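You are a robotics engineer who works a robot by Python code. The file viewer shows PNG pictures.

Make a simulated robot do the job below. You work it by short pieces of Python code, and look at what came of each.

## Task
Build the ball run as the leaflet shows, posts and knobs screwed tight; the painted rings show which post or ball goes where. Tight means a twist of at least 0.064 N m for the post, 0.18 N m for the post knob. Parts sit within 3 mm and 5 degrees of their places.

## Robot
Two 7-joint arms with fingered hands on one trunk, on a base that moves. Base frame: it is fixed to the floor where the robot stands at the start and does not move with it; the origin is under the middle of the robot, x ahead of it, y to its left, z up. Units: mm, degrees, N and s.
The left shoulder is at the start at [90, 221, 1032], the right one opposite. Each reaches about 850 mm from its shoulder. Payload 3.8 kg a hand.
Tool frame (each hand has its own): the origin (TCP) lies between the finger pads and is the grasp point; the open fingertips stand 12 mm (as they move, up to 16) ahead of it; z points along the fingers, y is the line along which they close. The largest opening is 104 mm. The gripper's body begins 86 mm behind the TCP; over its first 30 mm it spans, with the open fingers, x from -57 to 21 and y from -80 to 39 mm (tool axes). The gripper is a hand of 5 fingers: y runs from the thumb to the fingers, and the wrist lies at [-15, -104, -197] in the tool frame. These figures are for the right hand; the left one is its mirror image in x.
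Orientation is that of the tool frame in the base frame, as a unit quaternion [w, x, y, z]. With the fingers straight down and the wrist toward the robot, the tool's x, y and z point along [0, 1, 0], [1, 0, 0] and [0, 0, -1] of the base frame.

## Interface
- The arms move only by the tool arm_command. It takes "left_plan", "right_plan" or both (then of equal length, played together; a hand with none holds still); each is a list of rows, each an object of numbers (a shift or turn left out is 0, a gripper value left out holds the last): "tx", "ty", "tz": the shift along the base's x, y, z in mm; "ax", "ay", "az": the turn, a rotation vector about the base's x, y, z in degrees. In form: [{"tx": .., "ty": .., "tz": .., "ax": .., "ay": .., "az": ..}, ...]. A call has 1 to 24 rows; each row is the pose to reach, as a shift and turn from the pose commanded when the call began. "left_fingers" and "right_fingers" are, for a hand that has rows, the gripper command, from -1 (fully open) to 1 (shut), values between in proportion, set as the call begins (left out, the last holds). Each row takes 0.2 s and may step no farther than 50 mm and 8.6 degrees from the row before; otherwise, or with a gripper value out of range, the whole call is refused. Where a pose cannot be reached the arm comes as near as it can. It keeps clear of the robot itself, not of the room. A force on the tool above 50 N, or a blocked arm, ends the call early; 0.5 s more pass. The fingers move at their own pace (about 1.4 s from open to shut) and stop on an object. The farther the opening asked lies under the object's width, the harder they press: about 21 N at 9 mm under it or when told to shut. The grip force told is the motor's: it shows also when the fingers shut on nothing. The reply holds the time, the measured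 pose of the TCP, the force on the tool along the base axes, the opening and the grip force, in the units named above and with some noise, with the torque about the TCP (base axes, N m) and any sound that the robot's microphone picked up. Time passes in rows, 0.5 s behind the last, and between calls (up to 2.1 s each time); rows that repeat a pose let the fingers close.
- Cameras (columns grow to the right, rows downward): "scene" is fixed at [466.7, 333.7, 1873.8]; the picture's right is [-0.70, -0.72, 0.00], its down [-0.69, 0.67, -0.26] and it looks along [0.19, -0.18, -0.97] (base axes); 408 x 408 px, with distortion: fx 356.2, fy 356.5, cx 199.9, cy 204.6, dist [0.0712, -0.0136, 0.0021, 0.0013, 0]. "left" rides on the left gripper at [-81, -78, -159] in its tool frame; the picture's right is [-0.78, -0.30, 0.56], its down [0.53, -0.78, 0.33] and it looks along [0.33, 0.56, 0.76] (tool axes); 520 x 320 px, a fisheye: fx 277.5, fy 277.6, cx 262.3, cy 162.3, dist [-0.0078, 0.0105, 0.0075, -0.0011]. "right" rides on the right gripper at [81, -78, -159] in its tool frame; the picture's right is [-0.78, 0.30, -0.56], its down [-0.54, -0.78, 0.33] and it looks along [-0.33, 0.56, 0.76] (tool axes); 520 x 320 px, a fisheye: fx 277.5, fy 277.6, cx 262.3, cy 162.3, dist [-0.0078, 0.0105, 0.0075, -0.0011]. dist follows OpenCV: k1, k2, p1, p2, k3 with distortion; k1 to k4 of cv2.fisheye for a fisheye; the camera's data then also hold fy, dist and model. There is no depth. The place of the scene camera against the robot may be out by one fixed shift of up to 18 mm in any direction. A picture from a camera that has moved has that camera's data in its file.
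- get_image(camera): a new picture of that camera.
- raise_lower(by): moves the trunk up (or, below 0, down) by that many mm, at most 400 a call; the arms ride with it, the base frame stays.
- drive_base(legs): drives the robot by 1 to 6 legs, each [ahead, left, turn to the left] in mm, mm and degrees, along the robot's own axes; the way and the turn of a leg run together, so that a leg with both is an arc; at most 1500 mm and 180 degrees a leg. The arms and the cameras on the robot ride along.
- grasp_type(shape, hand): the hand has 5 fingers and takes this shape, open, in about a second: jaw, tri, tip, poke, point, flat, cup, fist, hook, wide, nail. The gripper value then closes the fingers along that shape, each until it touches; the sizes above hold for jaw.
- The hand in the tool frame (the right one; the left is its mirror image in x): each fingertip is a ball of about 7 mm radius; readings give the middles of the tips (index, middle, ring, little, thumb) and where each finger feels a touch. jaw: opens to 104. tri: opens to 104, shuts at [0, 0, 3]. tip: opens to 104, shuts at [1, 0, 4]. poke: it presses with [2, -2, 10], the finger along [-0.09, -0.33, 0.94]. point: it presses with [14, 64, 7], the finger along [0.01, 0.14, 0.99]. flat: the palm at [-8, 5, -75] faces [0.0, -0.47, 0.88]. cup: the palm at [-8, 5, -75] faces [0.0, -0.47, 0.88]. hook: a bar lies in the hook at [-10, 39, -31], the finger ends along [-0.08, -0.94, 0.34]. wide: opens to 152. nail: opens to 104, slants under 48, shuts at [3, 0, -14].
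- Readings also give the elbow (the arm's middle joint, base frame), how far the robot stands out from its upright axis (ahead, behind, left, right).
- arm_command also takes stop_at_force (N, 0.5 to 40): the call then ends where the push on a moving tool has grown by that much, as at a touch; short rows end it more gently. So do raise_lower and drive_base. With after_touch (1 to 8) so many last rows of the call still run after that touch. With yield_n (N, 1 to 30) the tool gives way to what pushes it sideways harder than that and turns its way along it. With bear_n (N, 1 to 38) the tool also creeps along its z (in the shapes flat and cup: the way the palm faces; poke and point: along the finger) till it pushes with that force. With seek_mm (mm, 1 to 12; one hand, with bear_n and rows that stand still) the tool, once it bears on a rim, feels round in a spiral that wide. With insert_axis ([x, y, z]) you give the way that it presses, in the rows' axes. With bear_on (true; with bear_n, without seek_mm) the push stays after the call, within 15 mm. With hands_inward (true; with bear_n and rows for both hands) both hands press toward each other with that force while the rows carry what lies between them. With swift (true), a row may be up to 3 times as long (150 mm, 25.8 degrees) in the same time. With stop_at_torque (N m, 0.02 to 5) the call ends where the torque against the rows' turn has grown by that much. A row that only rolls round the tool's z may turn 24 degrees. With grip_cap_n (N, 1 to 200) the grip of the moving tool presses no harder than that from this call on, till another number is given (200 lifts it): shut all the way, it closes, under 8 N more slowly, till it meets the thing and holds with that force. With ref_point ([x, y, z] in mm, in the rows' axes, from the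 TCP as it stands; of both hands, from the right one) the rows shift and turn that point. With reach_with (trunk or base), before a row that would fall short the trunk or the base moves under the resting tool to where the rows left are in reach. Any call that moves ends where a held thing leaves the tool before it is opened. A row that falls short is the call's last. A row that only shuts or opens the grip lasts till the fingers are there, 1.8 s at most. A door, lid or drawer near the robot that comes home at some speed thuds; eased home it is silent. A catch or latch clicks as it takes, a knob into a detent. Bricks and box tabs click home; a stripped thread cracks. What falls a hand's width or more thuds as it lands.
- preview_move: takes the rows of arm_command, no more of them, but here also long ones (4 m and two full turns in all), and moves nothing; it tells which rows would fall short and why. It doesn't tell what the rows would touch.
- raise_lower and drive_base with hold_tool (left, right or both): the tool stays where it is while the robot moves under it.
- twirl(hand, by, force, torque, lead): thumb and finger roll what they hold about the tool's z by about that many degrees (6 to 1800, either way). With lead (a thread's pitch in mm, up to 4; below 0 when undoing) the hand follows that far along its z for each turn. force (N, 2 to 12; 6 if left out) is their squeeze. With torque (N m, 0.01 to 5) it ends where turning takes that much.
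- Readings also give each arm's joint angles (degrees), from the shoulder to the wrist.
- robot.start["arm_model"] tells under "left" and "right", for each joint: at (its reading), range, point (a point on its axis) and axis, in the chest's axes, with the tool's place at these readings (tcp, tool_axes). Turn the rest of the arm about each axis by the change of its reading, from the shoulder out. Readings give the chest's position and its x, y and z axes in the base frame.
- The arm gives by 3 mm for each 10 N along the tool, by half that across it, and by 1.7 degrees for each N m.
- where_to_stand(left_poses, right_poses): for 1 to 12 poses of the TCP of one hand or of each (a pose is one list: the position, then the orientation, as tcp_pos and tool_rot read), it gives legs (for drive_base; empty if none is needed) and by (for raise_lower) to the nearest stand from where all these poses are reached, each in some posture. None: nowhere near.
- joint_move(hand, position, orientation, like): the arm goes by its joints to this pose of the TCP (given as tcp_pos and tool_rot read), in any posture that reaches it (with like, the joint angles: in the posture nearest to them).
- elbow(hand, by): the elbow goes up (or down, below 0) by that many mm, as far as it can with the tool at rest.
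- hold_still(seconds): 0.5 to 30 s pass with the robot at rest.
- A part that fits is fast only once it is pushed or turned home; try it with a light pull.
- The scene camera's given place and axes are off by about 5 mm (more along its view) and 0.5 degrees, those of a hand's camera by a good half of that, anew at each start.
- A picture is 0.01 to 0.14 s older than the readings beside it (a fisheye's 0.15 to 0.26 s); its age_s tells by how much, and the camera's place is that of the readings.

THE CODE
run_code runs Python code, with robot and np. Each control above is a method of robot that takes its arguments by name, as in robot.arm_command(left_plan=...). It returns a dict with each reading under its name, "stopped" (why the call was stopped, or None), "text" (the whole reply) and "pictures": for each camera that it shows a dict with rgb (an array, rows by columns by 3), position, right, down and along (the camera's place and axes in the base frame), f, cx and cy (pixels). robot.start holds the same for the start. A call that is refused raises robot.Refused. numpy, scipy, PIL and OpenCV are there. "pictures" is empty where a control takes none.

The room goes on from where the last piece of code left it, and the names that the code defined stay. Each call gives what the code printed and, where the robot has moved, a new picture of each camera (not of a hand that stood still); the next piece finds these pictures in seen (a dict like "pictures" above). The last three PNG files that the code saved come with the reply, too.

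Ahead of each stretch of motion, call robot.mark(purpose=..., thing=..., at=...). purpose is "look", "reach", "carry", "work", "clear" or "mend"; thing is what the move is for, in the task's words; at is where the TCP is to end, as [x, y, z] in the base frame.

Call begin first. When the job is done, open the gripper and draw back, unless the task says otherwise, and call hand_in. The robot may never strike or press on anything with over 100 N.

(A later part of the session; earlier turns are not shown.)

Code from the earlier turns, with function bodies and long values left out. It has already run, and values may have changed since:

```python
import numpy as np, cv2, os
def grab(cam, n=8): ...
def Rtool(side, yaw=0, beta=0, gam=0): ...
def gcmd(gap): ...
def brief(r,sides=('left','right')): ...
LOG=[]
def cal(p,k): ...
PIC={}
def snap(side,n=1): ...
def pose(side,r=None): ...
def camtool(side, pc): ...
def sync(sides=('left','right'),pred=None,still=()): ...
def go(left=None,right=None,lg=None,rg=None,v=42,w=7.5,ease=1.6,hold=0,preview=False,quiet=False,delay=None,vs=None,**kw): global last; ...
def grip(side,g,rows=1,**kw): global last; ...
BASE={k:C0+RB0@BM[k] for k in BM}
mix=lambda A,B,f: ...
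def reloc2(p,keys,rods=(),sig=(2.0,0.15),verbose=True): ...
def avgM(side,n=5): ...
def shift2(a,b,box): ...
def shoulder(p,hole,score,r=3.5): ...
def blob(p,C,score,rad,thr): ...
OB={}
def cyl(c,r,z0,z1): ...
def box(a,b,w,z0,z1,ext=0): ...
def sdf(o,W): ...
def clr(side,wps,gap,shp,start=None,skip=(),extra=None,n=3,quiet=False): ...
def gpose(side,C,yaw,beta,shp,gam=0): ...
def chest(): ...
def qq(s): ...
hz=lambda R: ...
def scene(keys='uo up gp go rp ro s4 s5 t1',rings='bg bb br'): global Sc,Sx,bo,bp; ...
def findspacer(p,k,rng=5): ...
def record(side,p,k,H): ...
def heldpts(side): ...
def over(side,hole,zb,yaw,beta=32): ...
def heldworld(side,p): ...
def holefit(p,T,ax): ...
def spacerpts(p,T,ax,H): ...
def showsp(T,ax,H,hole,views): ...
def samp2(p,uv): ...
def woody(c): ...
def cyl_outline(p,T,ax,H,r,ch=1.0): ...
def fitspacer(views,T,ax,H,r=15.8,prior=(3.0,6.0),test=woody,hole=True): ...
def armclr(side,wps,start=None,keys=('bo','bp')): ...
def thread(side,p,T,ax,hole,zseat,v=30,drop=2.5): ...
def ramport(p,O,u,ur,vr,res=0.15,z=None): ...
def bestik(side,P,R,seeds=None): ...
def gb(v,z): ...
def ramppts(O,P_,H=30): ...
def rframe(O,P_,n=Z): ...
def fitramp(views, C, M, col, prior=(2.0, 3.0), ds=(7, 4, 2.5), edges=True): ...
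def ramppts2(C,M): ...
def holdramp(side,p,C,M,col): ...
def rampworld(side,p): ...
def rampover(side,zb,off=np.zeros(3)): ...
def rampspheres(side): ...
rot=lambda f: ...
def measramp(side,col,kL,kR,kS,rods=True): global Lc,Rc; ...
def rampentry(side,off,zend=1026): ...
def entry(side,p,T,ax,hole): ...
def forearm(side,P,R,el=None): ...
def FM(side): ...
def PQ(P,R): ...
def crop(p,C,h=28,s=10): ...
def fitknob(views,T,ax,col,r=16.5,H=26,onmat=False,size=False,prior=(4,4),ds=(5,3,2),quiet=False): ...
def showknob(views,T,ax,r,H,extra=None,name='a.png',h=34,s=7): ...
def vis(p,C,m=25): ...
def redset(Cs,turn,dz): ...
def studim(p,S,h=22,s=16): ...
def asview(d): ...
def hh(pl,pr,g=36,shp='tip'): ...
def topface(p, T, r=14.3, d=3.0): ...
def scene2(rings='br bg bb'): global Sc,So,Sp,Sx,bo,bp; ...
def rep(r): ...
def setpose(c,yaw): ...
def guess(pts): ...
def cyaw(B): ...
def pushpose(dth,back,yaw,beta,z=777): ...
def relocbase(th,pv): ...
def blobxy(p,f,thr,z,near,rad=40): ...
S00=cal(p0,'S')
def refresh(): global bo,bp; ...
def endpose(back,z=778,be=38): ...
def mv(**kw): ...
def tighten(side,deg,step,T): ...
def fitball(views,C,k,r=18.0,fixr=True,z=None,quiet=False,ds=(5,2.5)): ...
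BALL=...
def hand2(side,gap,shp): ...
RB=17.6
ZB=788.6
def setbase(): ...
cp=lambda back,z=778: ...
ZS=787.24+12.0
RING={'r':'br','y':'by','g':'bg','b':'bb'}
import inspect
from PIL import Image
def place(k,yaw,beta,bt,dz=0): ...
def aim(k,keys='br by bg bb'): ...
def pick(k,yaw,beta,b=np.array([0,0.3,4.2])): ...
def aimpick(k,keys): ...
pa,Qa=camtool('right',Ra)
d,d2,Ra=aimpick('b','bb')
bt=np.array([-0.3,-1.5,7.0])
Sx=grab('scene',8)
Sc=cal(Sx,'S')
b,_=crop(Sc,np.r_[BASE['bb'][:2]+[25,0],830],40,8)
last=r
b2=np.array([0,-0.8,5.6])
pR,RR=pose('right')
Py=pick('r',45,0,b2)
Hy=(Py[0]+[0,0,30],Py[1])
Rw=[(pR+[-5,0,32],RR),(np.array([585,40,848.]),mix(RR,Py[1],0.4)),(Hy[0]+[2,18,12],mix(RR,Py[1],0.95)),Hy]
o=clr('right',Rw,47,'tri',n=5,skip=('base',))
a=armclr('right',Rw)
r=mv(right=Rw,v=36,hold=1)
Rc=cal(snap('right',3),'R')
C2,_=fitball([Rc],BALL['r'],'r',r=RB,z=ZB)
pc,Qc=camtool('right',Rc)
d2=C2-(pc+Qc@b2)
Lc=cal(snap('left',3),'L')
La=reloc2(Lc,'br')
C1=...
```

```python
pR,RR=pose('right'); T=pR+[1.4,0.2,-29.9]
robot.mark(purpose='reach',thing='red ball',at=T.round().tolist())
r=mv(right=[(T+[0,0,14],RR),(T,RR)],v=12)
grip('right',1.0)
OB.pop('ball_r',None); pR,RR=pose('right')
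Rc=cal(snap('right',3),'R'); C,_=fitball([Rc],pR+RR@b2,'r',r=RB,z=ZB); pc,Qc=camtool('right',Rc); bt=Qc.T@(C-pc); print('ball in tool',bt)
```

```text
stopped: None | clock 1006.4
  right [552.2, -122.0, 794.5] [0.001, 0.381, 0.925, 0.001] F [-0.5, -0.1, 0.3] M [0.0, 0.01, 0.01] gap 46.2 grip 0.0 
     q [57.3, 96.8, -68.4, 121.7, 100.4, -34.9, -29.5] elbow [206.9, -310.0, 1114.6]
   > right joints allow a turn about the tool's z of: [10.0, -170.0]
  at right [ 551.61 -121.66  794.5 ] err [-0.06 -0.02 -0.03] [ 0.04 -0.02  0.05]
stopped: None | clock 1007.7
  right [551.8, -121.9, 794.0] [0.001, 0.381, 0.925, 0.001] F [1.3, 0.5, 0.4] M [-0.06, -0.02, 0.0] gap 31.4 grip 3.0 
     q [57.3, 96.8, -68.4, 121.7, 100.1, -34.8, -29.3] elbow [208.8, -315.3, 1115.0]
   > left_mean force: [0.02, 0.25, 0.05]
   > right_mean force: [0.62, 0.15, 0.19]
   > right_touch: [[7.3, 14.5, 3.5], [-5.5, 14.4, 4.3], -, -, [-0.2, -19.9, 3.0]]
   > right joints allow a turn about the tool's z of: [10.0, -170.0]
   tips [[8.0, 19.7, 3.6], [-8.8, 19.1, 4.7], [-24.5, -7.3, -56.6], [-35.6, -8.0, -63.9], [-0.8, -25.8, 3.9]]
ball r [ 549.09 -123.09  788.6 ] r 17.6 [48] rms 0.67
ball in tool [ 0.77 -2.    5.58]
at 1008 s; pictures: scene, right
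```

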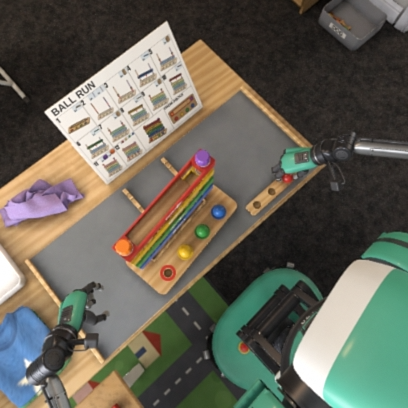

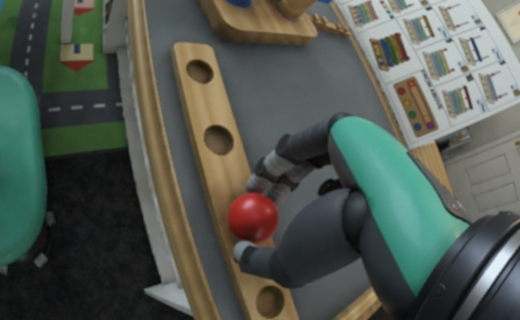

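```python
bt=np.array([0.5,-2.2,5.0]); ballx=np.array([[*bt,RB]])
Ph=place('r',85,-16,bt,22)
Rw=[(pR+[0,3,36],RR),(np.array([553,30,850.]),mix(RR,Ph[1],0.5)),(np.array([562,200,858.]),mix(RR,Ph[1],0.9)),(Ph[0]+[-16,-42,30],Ph[1]),(Ph[0]+[-3,-6,12],Ph[1]),Ph]
o=clr('right',Rw,36,'tri',extra=ballx,n=6,skip=('rack',)); a=armclr('right',Rw); print('hands',hh(pose('left'),Ph,50))
clr('right',None,47,'tri',start=place('r',85,-16,bt),n=5)
go(right=Rw,preview=True);
```

```text
right mat 6 @0.00 [0, -2, 5] | green 13 @1.00 [-49, 28, -72] | base 16 @1.00 [0, -2, 5] | ball_y 19 @0.83 [0, -2, 5] | blue 20 @1.00 [-45, 26, -45] | sp2 20 @1.00 [-45, 26, -45]
right forearm 78 red 1.0 joint margin 11 ik err 0.0
hands 118.86083525435643
right base 4 @0.00 [8, 30, 4] | blue 11 @0.00 [-45, 26, -45] | green 14 @0.00 [-49, 28, -72] | sp2 20 @0.00 [-45, 26, -45] | ball_y 21 @0.00 [0, -38, -11]
15 rows; every row is in reach
at 1008 s; pictures: scene
```

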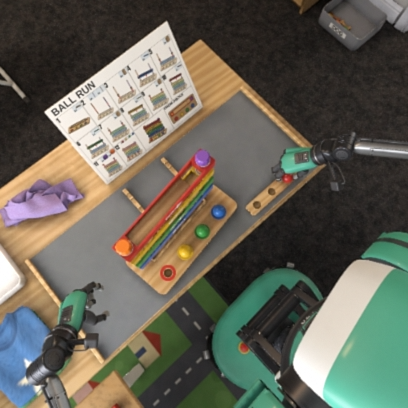

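```python
robot.mark(purpose='carry',thing='red ball',at=place('r',85,-16,bt)[0].round().tolist())
r=mv(right=Rw,v=38,hold=1)
d=aim('r','br')
Ra=reloc2(cal(PIC['right'],'R'),'br'); La=reloc2(cal(snap('left',3),'L'),'br'); pR,RR=pose('right')
C1,_=fitball([Ra,La],pR+RR@bt,'r',r=RB); d2=np.r_[BASE['br'][:2],ZS]-C1; print(d2)
pa,Qa=camtool('right',Ra); d3=np.r_[BASE['br'][:2],ZS]-(pa+Qa@bt); print(d3)
```

```text
stopped: None | clock 1012.4
  right [595.2, 354.1, 826.3] [0.141, 0.046, 0.989, -0.006] F [-0.2, -0.7, -0.5] M [0.0, 0.01, 0.0] gap 29.0 grip 4.6 
     q [75.2, 12.8, -77.9, 98.0, 53.7, -61.0, -7.2] elbow [471.5, -56.8, 979.7]
   > right_touch: [[7.3, 14.7, 4.2], [-5.8, 14.5, 3.3], -, -, [1.1, -20.3, 3.2]]
   > right joints allow a turn about the tool's z of: [110.0, -110.0]
  at right [594.   354.43 826.23] err [ 0.88 -0.01  0.04] [ 0.02 -0.12 -0.13]
reloc2 ['br'] [] x [-1.54  0.4  -0.31 -0.01 -0.03  0.01] rms 0.3 px [0.01]
ball r [593.24 351.62 820.3 ] r 17.6 [30] rms 0.85
off [-0.2  -0.71 -1.08] ball in tool [ 1.71 -2.15  4.55] to go [  0.59   0.54 -21.06]
reloc2 ['br'] [] x [-1.54  0.4  -0.31 -0.01 -0.03  0.01] rms 0.3 px [0.01]
Traceback (most recent call last):
  File "code305", line 4, in <module>
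    Ra=reloc2(cal(PIC['right'],'R'),'br'); La=reloc2(cal(snap('left',3),'L'),'br'); pR,RR=pose('right')
                                              ~~~~~~^^^^^^^^^^^^^^^^^^^^^^^^^^^^^^
  File "code115", line 27, in reloc2
    s=least_squares(res,x); x=s.x
  File "code115", line 25, in res
    e=np.concatenate(o); e=np.sign(e)*np.sqrt(8*(np.sqrt(1+e*e/4)-1))
ValueError: need at least one array to concatenate
at 1012 s; pictures: scene, right
```

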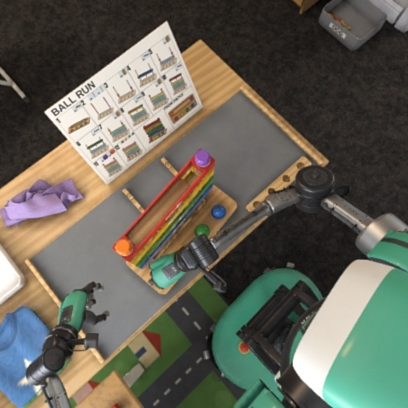

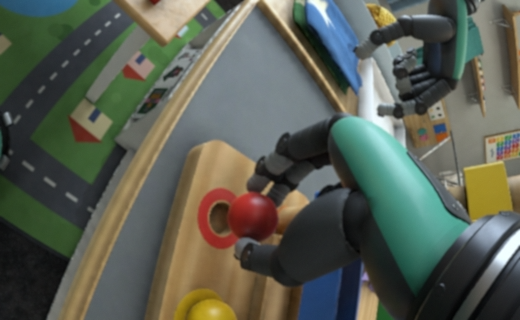

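```python
pR,RR=pose('right'); pa,Qa=camtool('right',Ra); d3=np.r_[BASE['br'][:2],ZS]-(pa+Qa@bt); print(d,d3)
T=pR+(d+d3)/2+[0,0,0.3]
robot.mark(purpose='carry',thing='red ball',at=T.round().tolist())
r=go(right=[(T+[0,0,8],RR),(T,RR)],v=6,hold=1,stop_at_force=3)
Lc=cal(snap('left',3),'L'); a,_=crop(Lc,np.r_[BASE['br'][:2],800],40,8); b,_=crop(cal(snap('right',3),'R'),np.r_[BASE['br'][:2],800],40,8)
Image.fromarray(np.hstack([a,b])).save('c.png')
```

```text
[  0.59   0.54 -21.06] [ -0.69   0.71 -20.96]
stopped: None | clock 1013.9
  right [593.4, 355.0, 807.0] [0.141, 0.046, 0.989, -0.006] F [-1.1, -0.3, 1.9] M [-0.02, 0.03, 0.0] gap 29.1 grip 4.2 
     q [74.2, 12.8, -79.9, 96.7, 52.4, -58.4, -7.0] elbow [469.0, -56.9, 975.3]
   > right_touch: [[7.3, 15.1, 4.1], [-6.6, 13.4, 4.4], -, -, [1.1, -19.7, 3.7]]
   > right joints allow a turn about the tool's z of: [120.0, -100.0]
  at right [593.72 354.88 806.17] err [-0.23 -0.18  0.65] [ 0.02 -0.06 -0.09]
at 1014 s; pictures: scene, right, c.png
```

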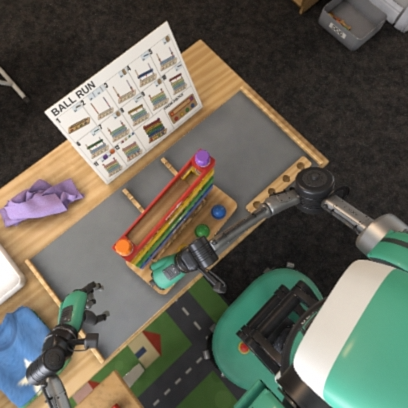

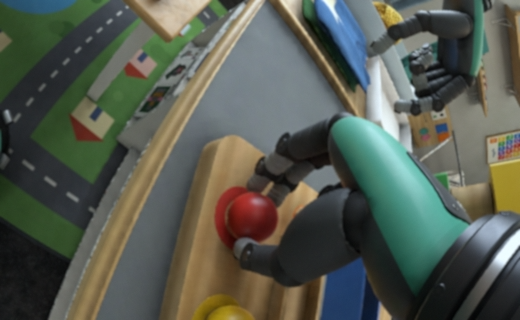

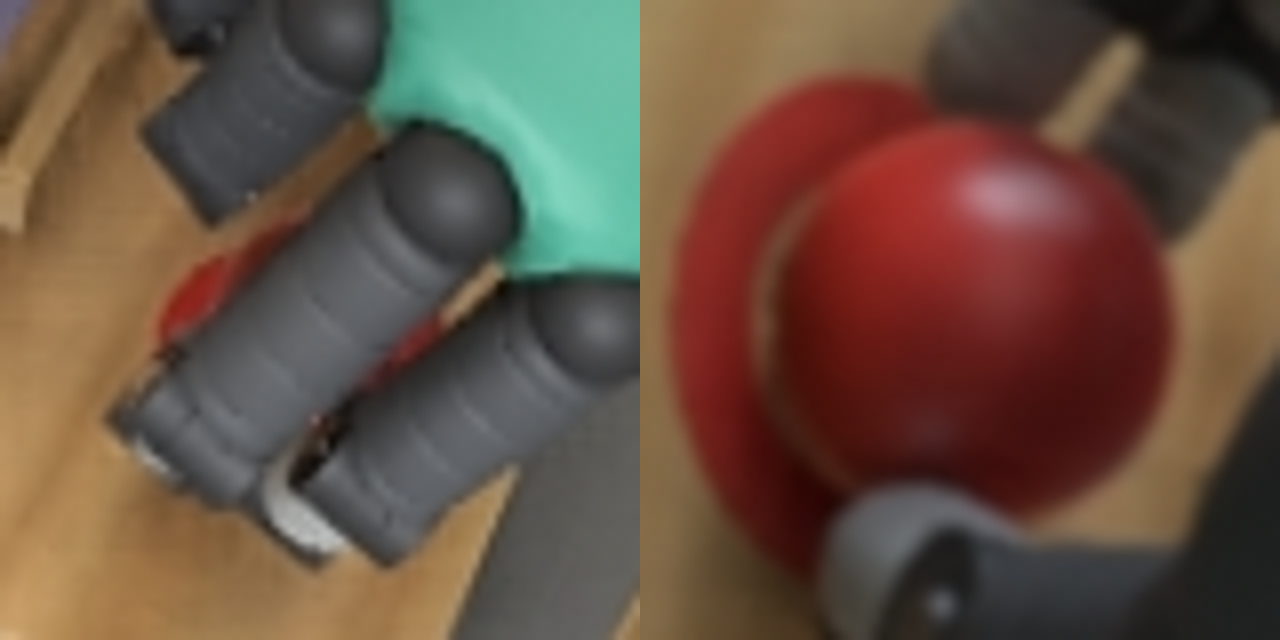

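```python
robot.mark(purpose='clear',thing='red ball',at=pose('right')[0].round().tolist())
grip('right',gcmd(48))
OB['ball_r']=cyl(BASE['br'],17.6,787,817)
pR,RR=pose('right')
Rend=(np.array([505,150,905.]),Rtool('right',60,-8))
Rw=[(pR+[-4,0,38],RR),(np.array([550,310,880.]),mix(RR,Rend[1],0.25)),Rend]
o=clr('right',Rw,49,'tri',n=5,skip=('base',)); a=armclr('right',Rw)
```

```text
stopped: None | clock 1015.6
  right [593.9, 354.8, 805.9] [0.142, 0.045, 0.989, -0.006] F [0.5, 0.1, 1.1] M [-0.01, 0.02, 0.0] gap 46.9 grip 0.1 
     q [74.1, 12.9, -80.0, 96.8, 52.4, -58.4, -7.0] elbow [469.2, -56.3, 973.7]
   > left_mean force: [-0.14, -0.06, 0.1]
   > right_mean force: [-0.04, 0.18, 0.49]
   > right joints allow a turn about the tool's z of: [120.0, -100.0]
   tips [[9.1, 31.1, 3.9], [-7.3, 31.2, 2.6], [-25.0, -4.9, -57.8], [-36.9, -6.5, -63.3], [-0.2, -31.7, 3.1]]
right ball_r 4 @0.00 [0, -32, 3] | blue 11 @0.00 [-45, 26, -45] | green 13 @0.00 [-49, 28, -72] | sp2 20 @0.00 [-45, 26, -45] | ball_y 20 @0.00 [0, -38, -11]
right forearm 79 yellow 0.0 joint margin 2 ik err 0.0
at 1016 s; pictures: scene, right
```

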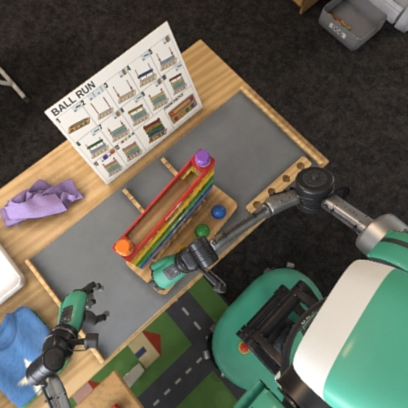

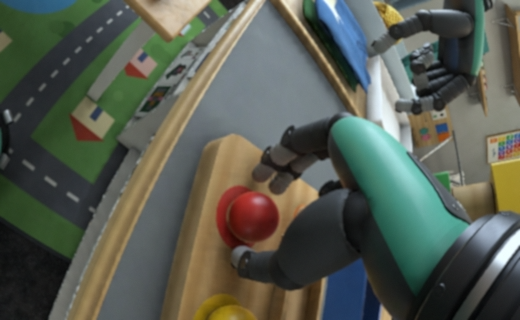

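```python
Rend=(np.array([535,-20,905.]),Rtool('right',72,-10))
W1=[(pR+[-4,0,38],RR),(np.array([555,300,878.]),mix(RR,Rend[1],0.2))]
W2=[(np.array([535,150,895.]),mix(RR,Rend[1],0.6)),Rend]
o1=clr('right',W1,49,'tri',n=4,skip=('base',)); o2=clr('right',W2,104,'tri',start=W1[-1],n=4); a=armclr('right',W1+W2)
pL,RL=pose('left'); Lw=[(pL+[-35,45,45],RL)]
o3=clr('left',Lw,104,'tip',n=4); armclr('left',Lw)
go(right=W1+W2,left=Lw,preview=True);
```

```text
right ball_r 4 @0.00 [0, -32, 3] | blue 11 @0.00 [-45, 26, -45] | green 13 @0.00 [-49, 28, -72] | sp2 20 @0.00 [-45, 26, -45]
right ball_r 52 @0.00 [8, 59, 4] | green 54 @0.00 [-45, 26, -45] | yellow 55 @0.00 [-49, 28, -72] | ball_y 64 @0.21 [-9, 59, 4]
right forearm 79 yellow 0.0 joint margin 7 ik err 0.0
left green 82 @0.00 [0, 59, 4] | blue 86 @0.00 [0, 59, 4] | sp2 92 @0.00 [0, 59, 4] | yellow 94 @0.00 [-7, 58, -38]
left forearm 219 red 0.0 joint margin 39 ik err 0.0
12 rows; every row is in reach
at 1016 s; pictures: scene
```

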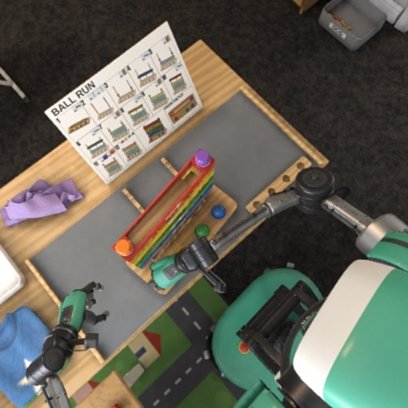

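```python
robot.mark(purpose='clear',thing='ball run',at=Rend[0].round().tolist())
r=mv(right=W1,v=30)
r=mv(right=W2,left=Lw,rg=-1.0,lg=-1.0,v=38,hold=1)
```

```text
stopped: None | clock 1017.2
  right [553.5, 299.0, 879.0] [0.129, 0.066, 0.989, -0.007] F [-0.2, 0.5, 0.1] M [-0.01, -0.02, 0.05] gap 47.2 grip 0.0 
     q [76.9, 23.5, -73.6, 115.7, 56.7, -68.6, 0.5] elbow [465.7, -108.6, 994.8]
   > right joints allow a turn about the tool's z of: [80.0, -180.0]
  at right [554.39 299.48 878.05] err [-0.61 -0.52  0.05] [0.04 0.03 0.09]
stopped: None | clock 1020.6
  left [609.8, 565.8, 934.3] [0.104, 0.836, 0.511, -0.173] F [0.8, -0.1, 0.5] M [0.02, 0.03, -0.01] gap 94.3 grip 0.0 
     q [101.6, 89.2, -90.2, 96.3, 124.9, -63.5, -20.6] elbow [237.8, 715.6, 1101.6]
  right [536.1, -18.9, 903.8] [0.088, 0.155, 0.984, -0.015] F [-0.1, -0.3, 0.4] M [0.02, 0.0, 0.0] gap 102.6 grip 0.1 
     q [65.2, 90.0, -54.1, 134.4, 100.6, -53.8, -34.4] elbow [237.6, -313.3, 1101.5]
   > left joints allow a turn about the tool's z of: [90.0, -180.0]
   > right joints allow a turn about the tool's z of: [20.0, -180.0]
  at left [610.9  566.2  934.41] err [-0.81 -0.32 -0.42] [ 0.05 -0.06 -0.03]
  at right [535.62 -19.53 904.44] err [ 0.62  0.47 -0.56] [-0.1  -0.1   0.05]
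at 1022 s; pictures: scene, right, left
```

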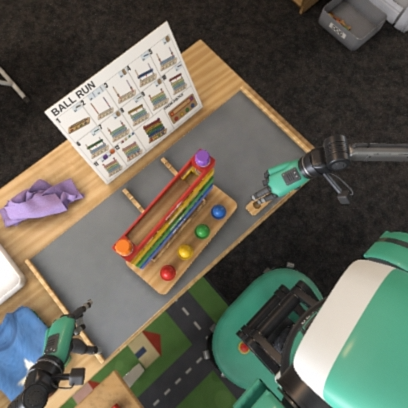

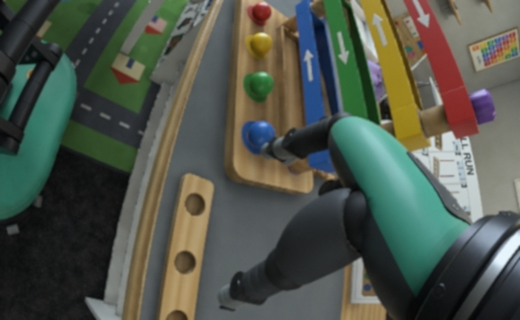

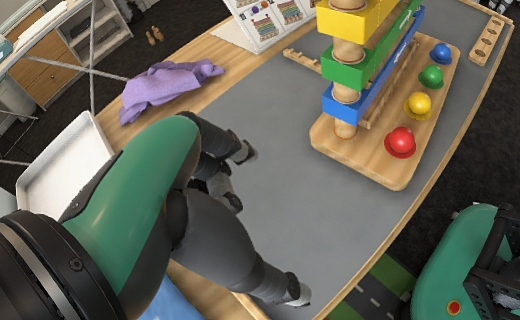

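```python
Sx=grab('scene',10); Sc=cal(Sx,'S'); Lc=cal(snap('left',4),'L'); Rc=cal(snap('right',4),'R')
for k in 'rygb':
    C0=np.r_[BASE[RING[k]][:2],ZS]
    C1,_=fitball([Lc,Rc,Sc],C0,k,r=RB,quiet=True); print(k,(C1-C0).round(1))
def up(p,s=2): return np.array(Image.fromarray(np.clip(p['rgb'],0,255).astype(np.uint8)).resize((p['rgb'].shape[1]*s,p['rgb'].shape[0]*s),Image.BICUBIC))
Image.fromarray(np.hstack([up(S00),up(Sx)])).save('s.png')
a,_=crop(Sc,[655,235,880],85,6); Image.fromarray(a).save('c.png')
Image.fromarray(np.vstack([up(Lc),up(Rc)])).save('h.png')
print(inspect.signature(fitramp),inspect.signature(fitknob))
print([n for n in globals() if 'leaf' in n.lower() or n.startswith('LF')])
import os; print(sorted(os.listdir('.'))[:80])
```

```text
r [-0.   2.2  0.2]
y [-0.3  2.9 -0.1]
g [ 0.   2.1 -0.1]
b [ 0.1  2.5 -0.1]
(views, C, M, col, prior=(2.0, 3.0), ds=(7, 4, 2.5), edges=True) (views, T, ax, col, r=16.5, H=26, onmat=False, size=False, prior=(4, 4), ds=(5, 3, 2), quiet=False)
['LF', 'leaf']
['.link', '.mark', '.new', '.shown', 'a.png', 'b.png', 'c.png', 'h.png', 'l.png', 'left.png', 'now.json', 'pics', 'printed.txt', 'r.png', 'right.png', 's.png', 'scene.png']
at 1031 s; pictures: s.png, c.png, h.png
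```

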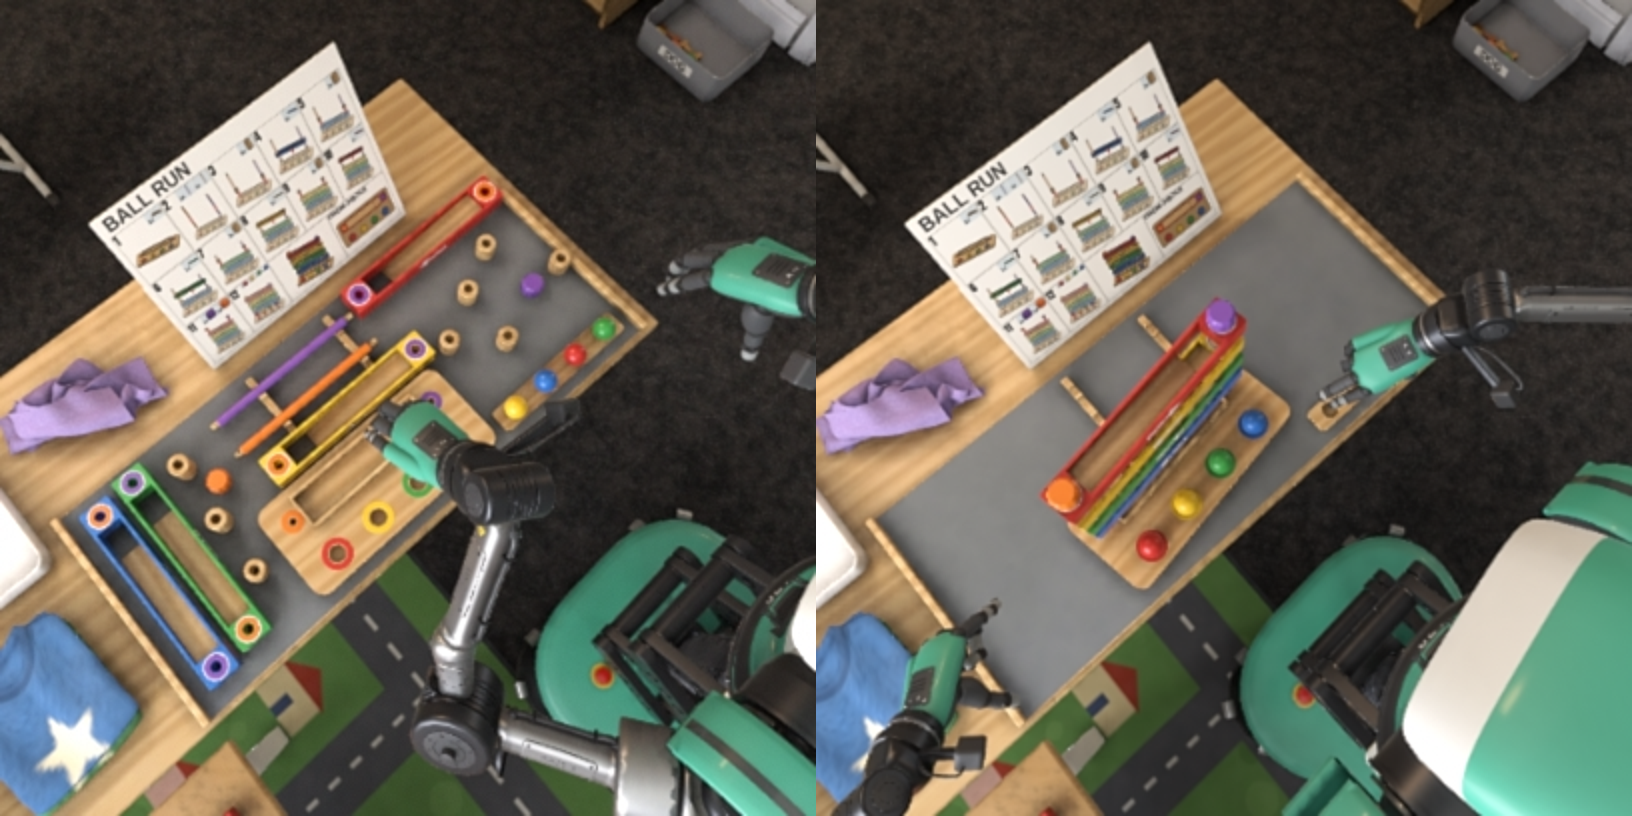

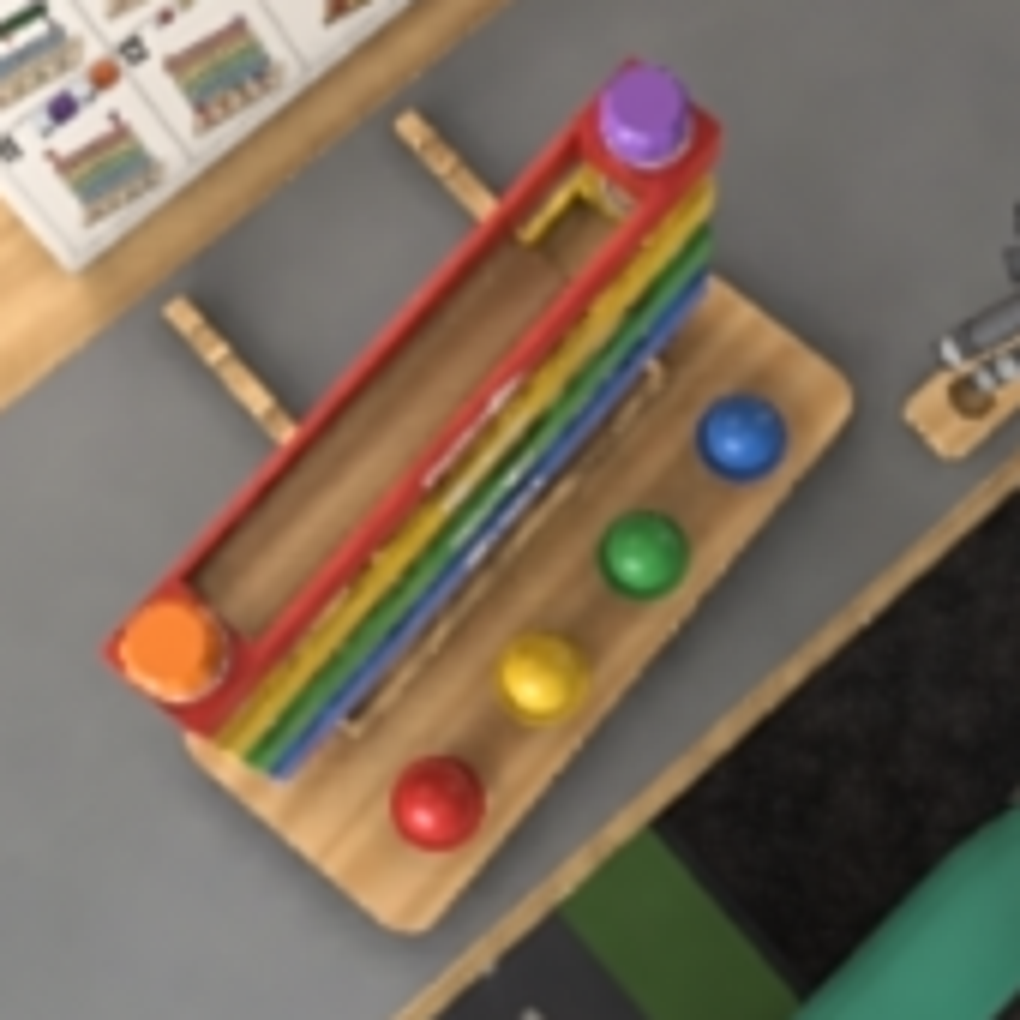

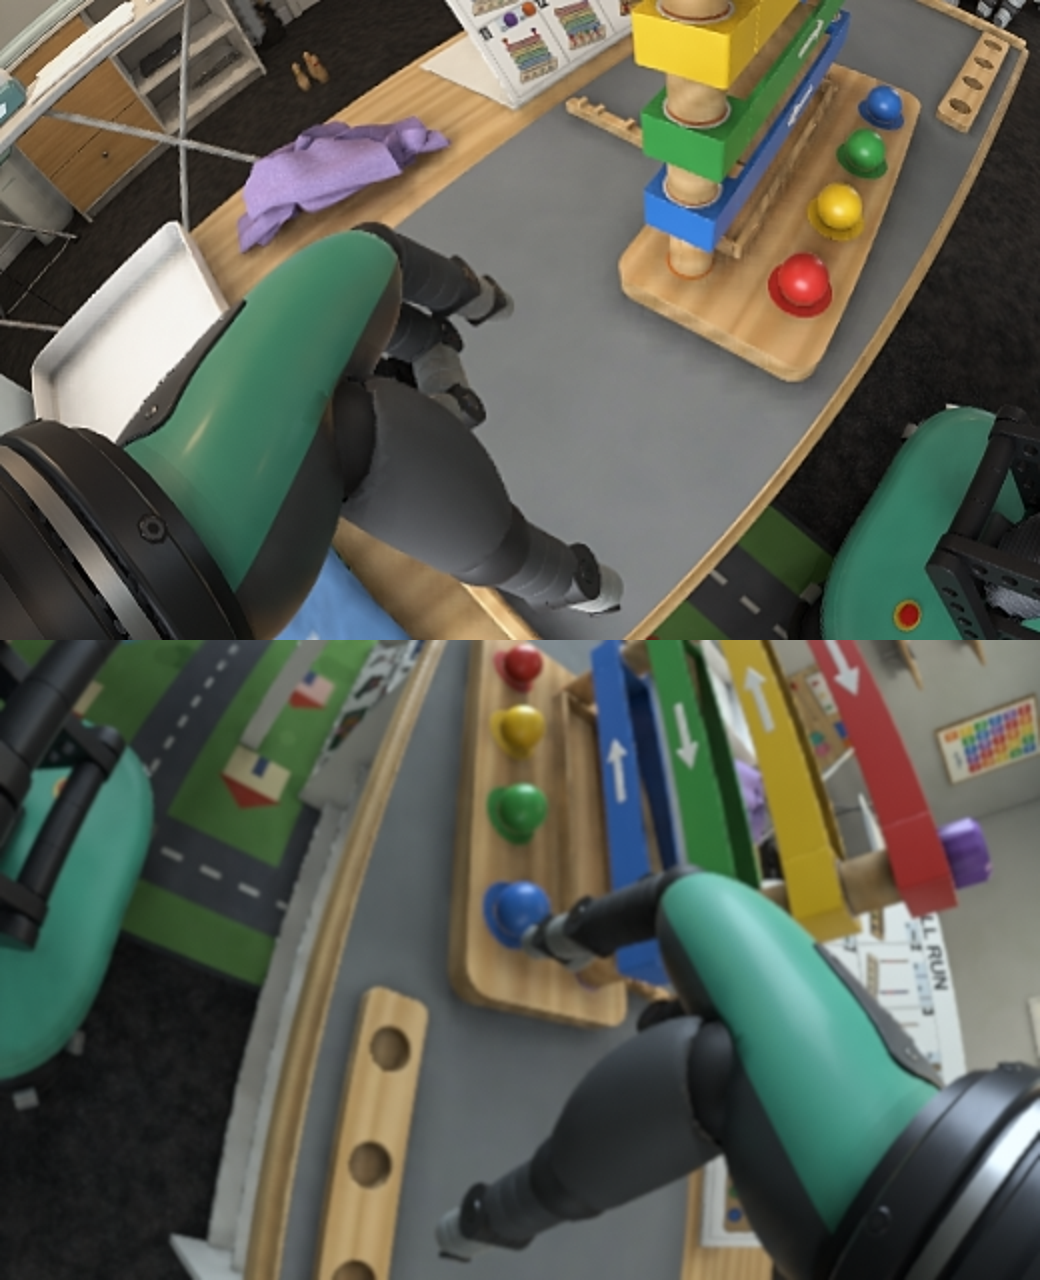

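Request:
hand_in()

```text
Handed in.
```

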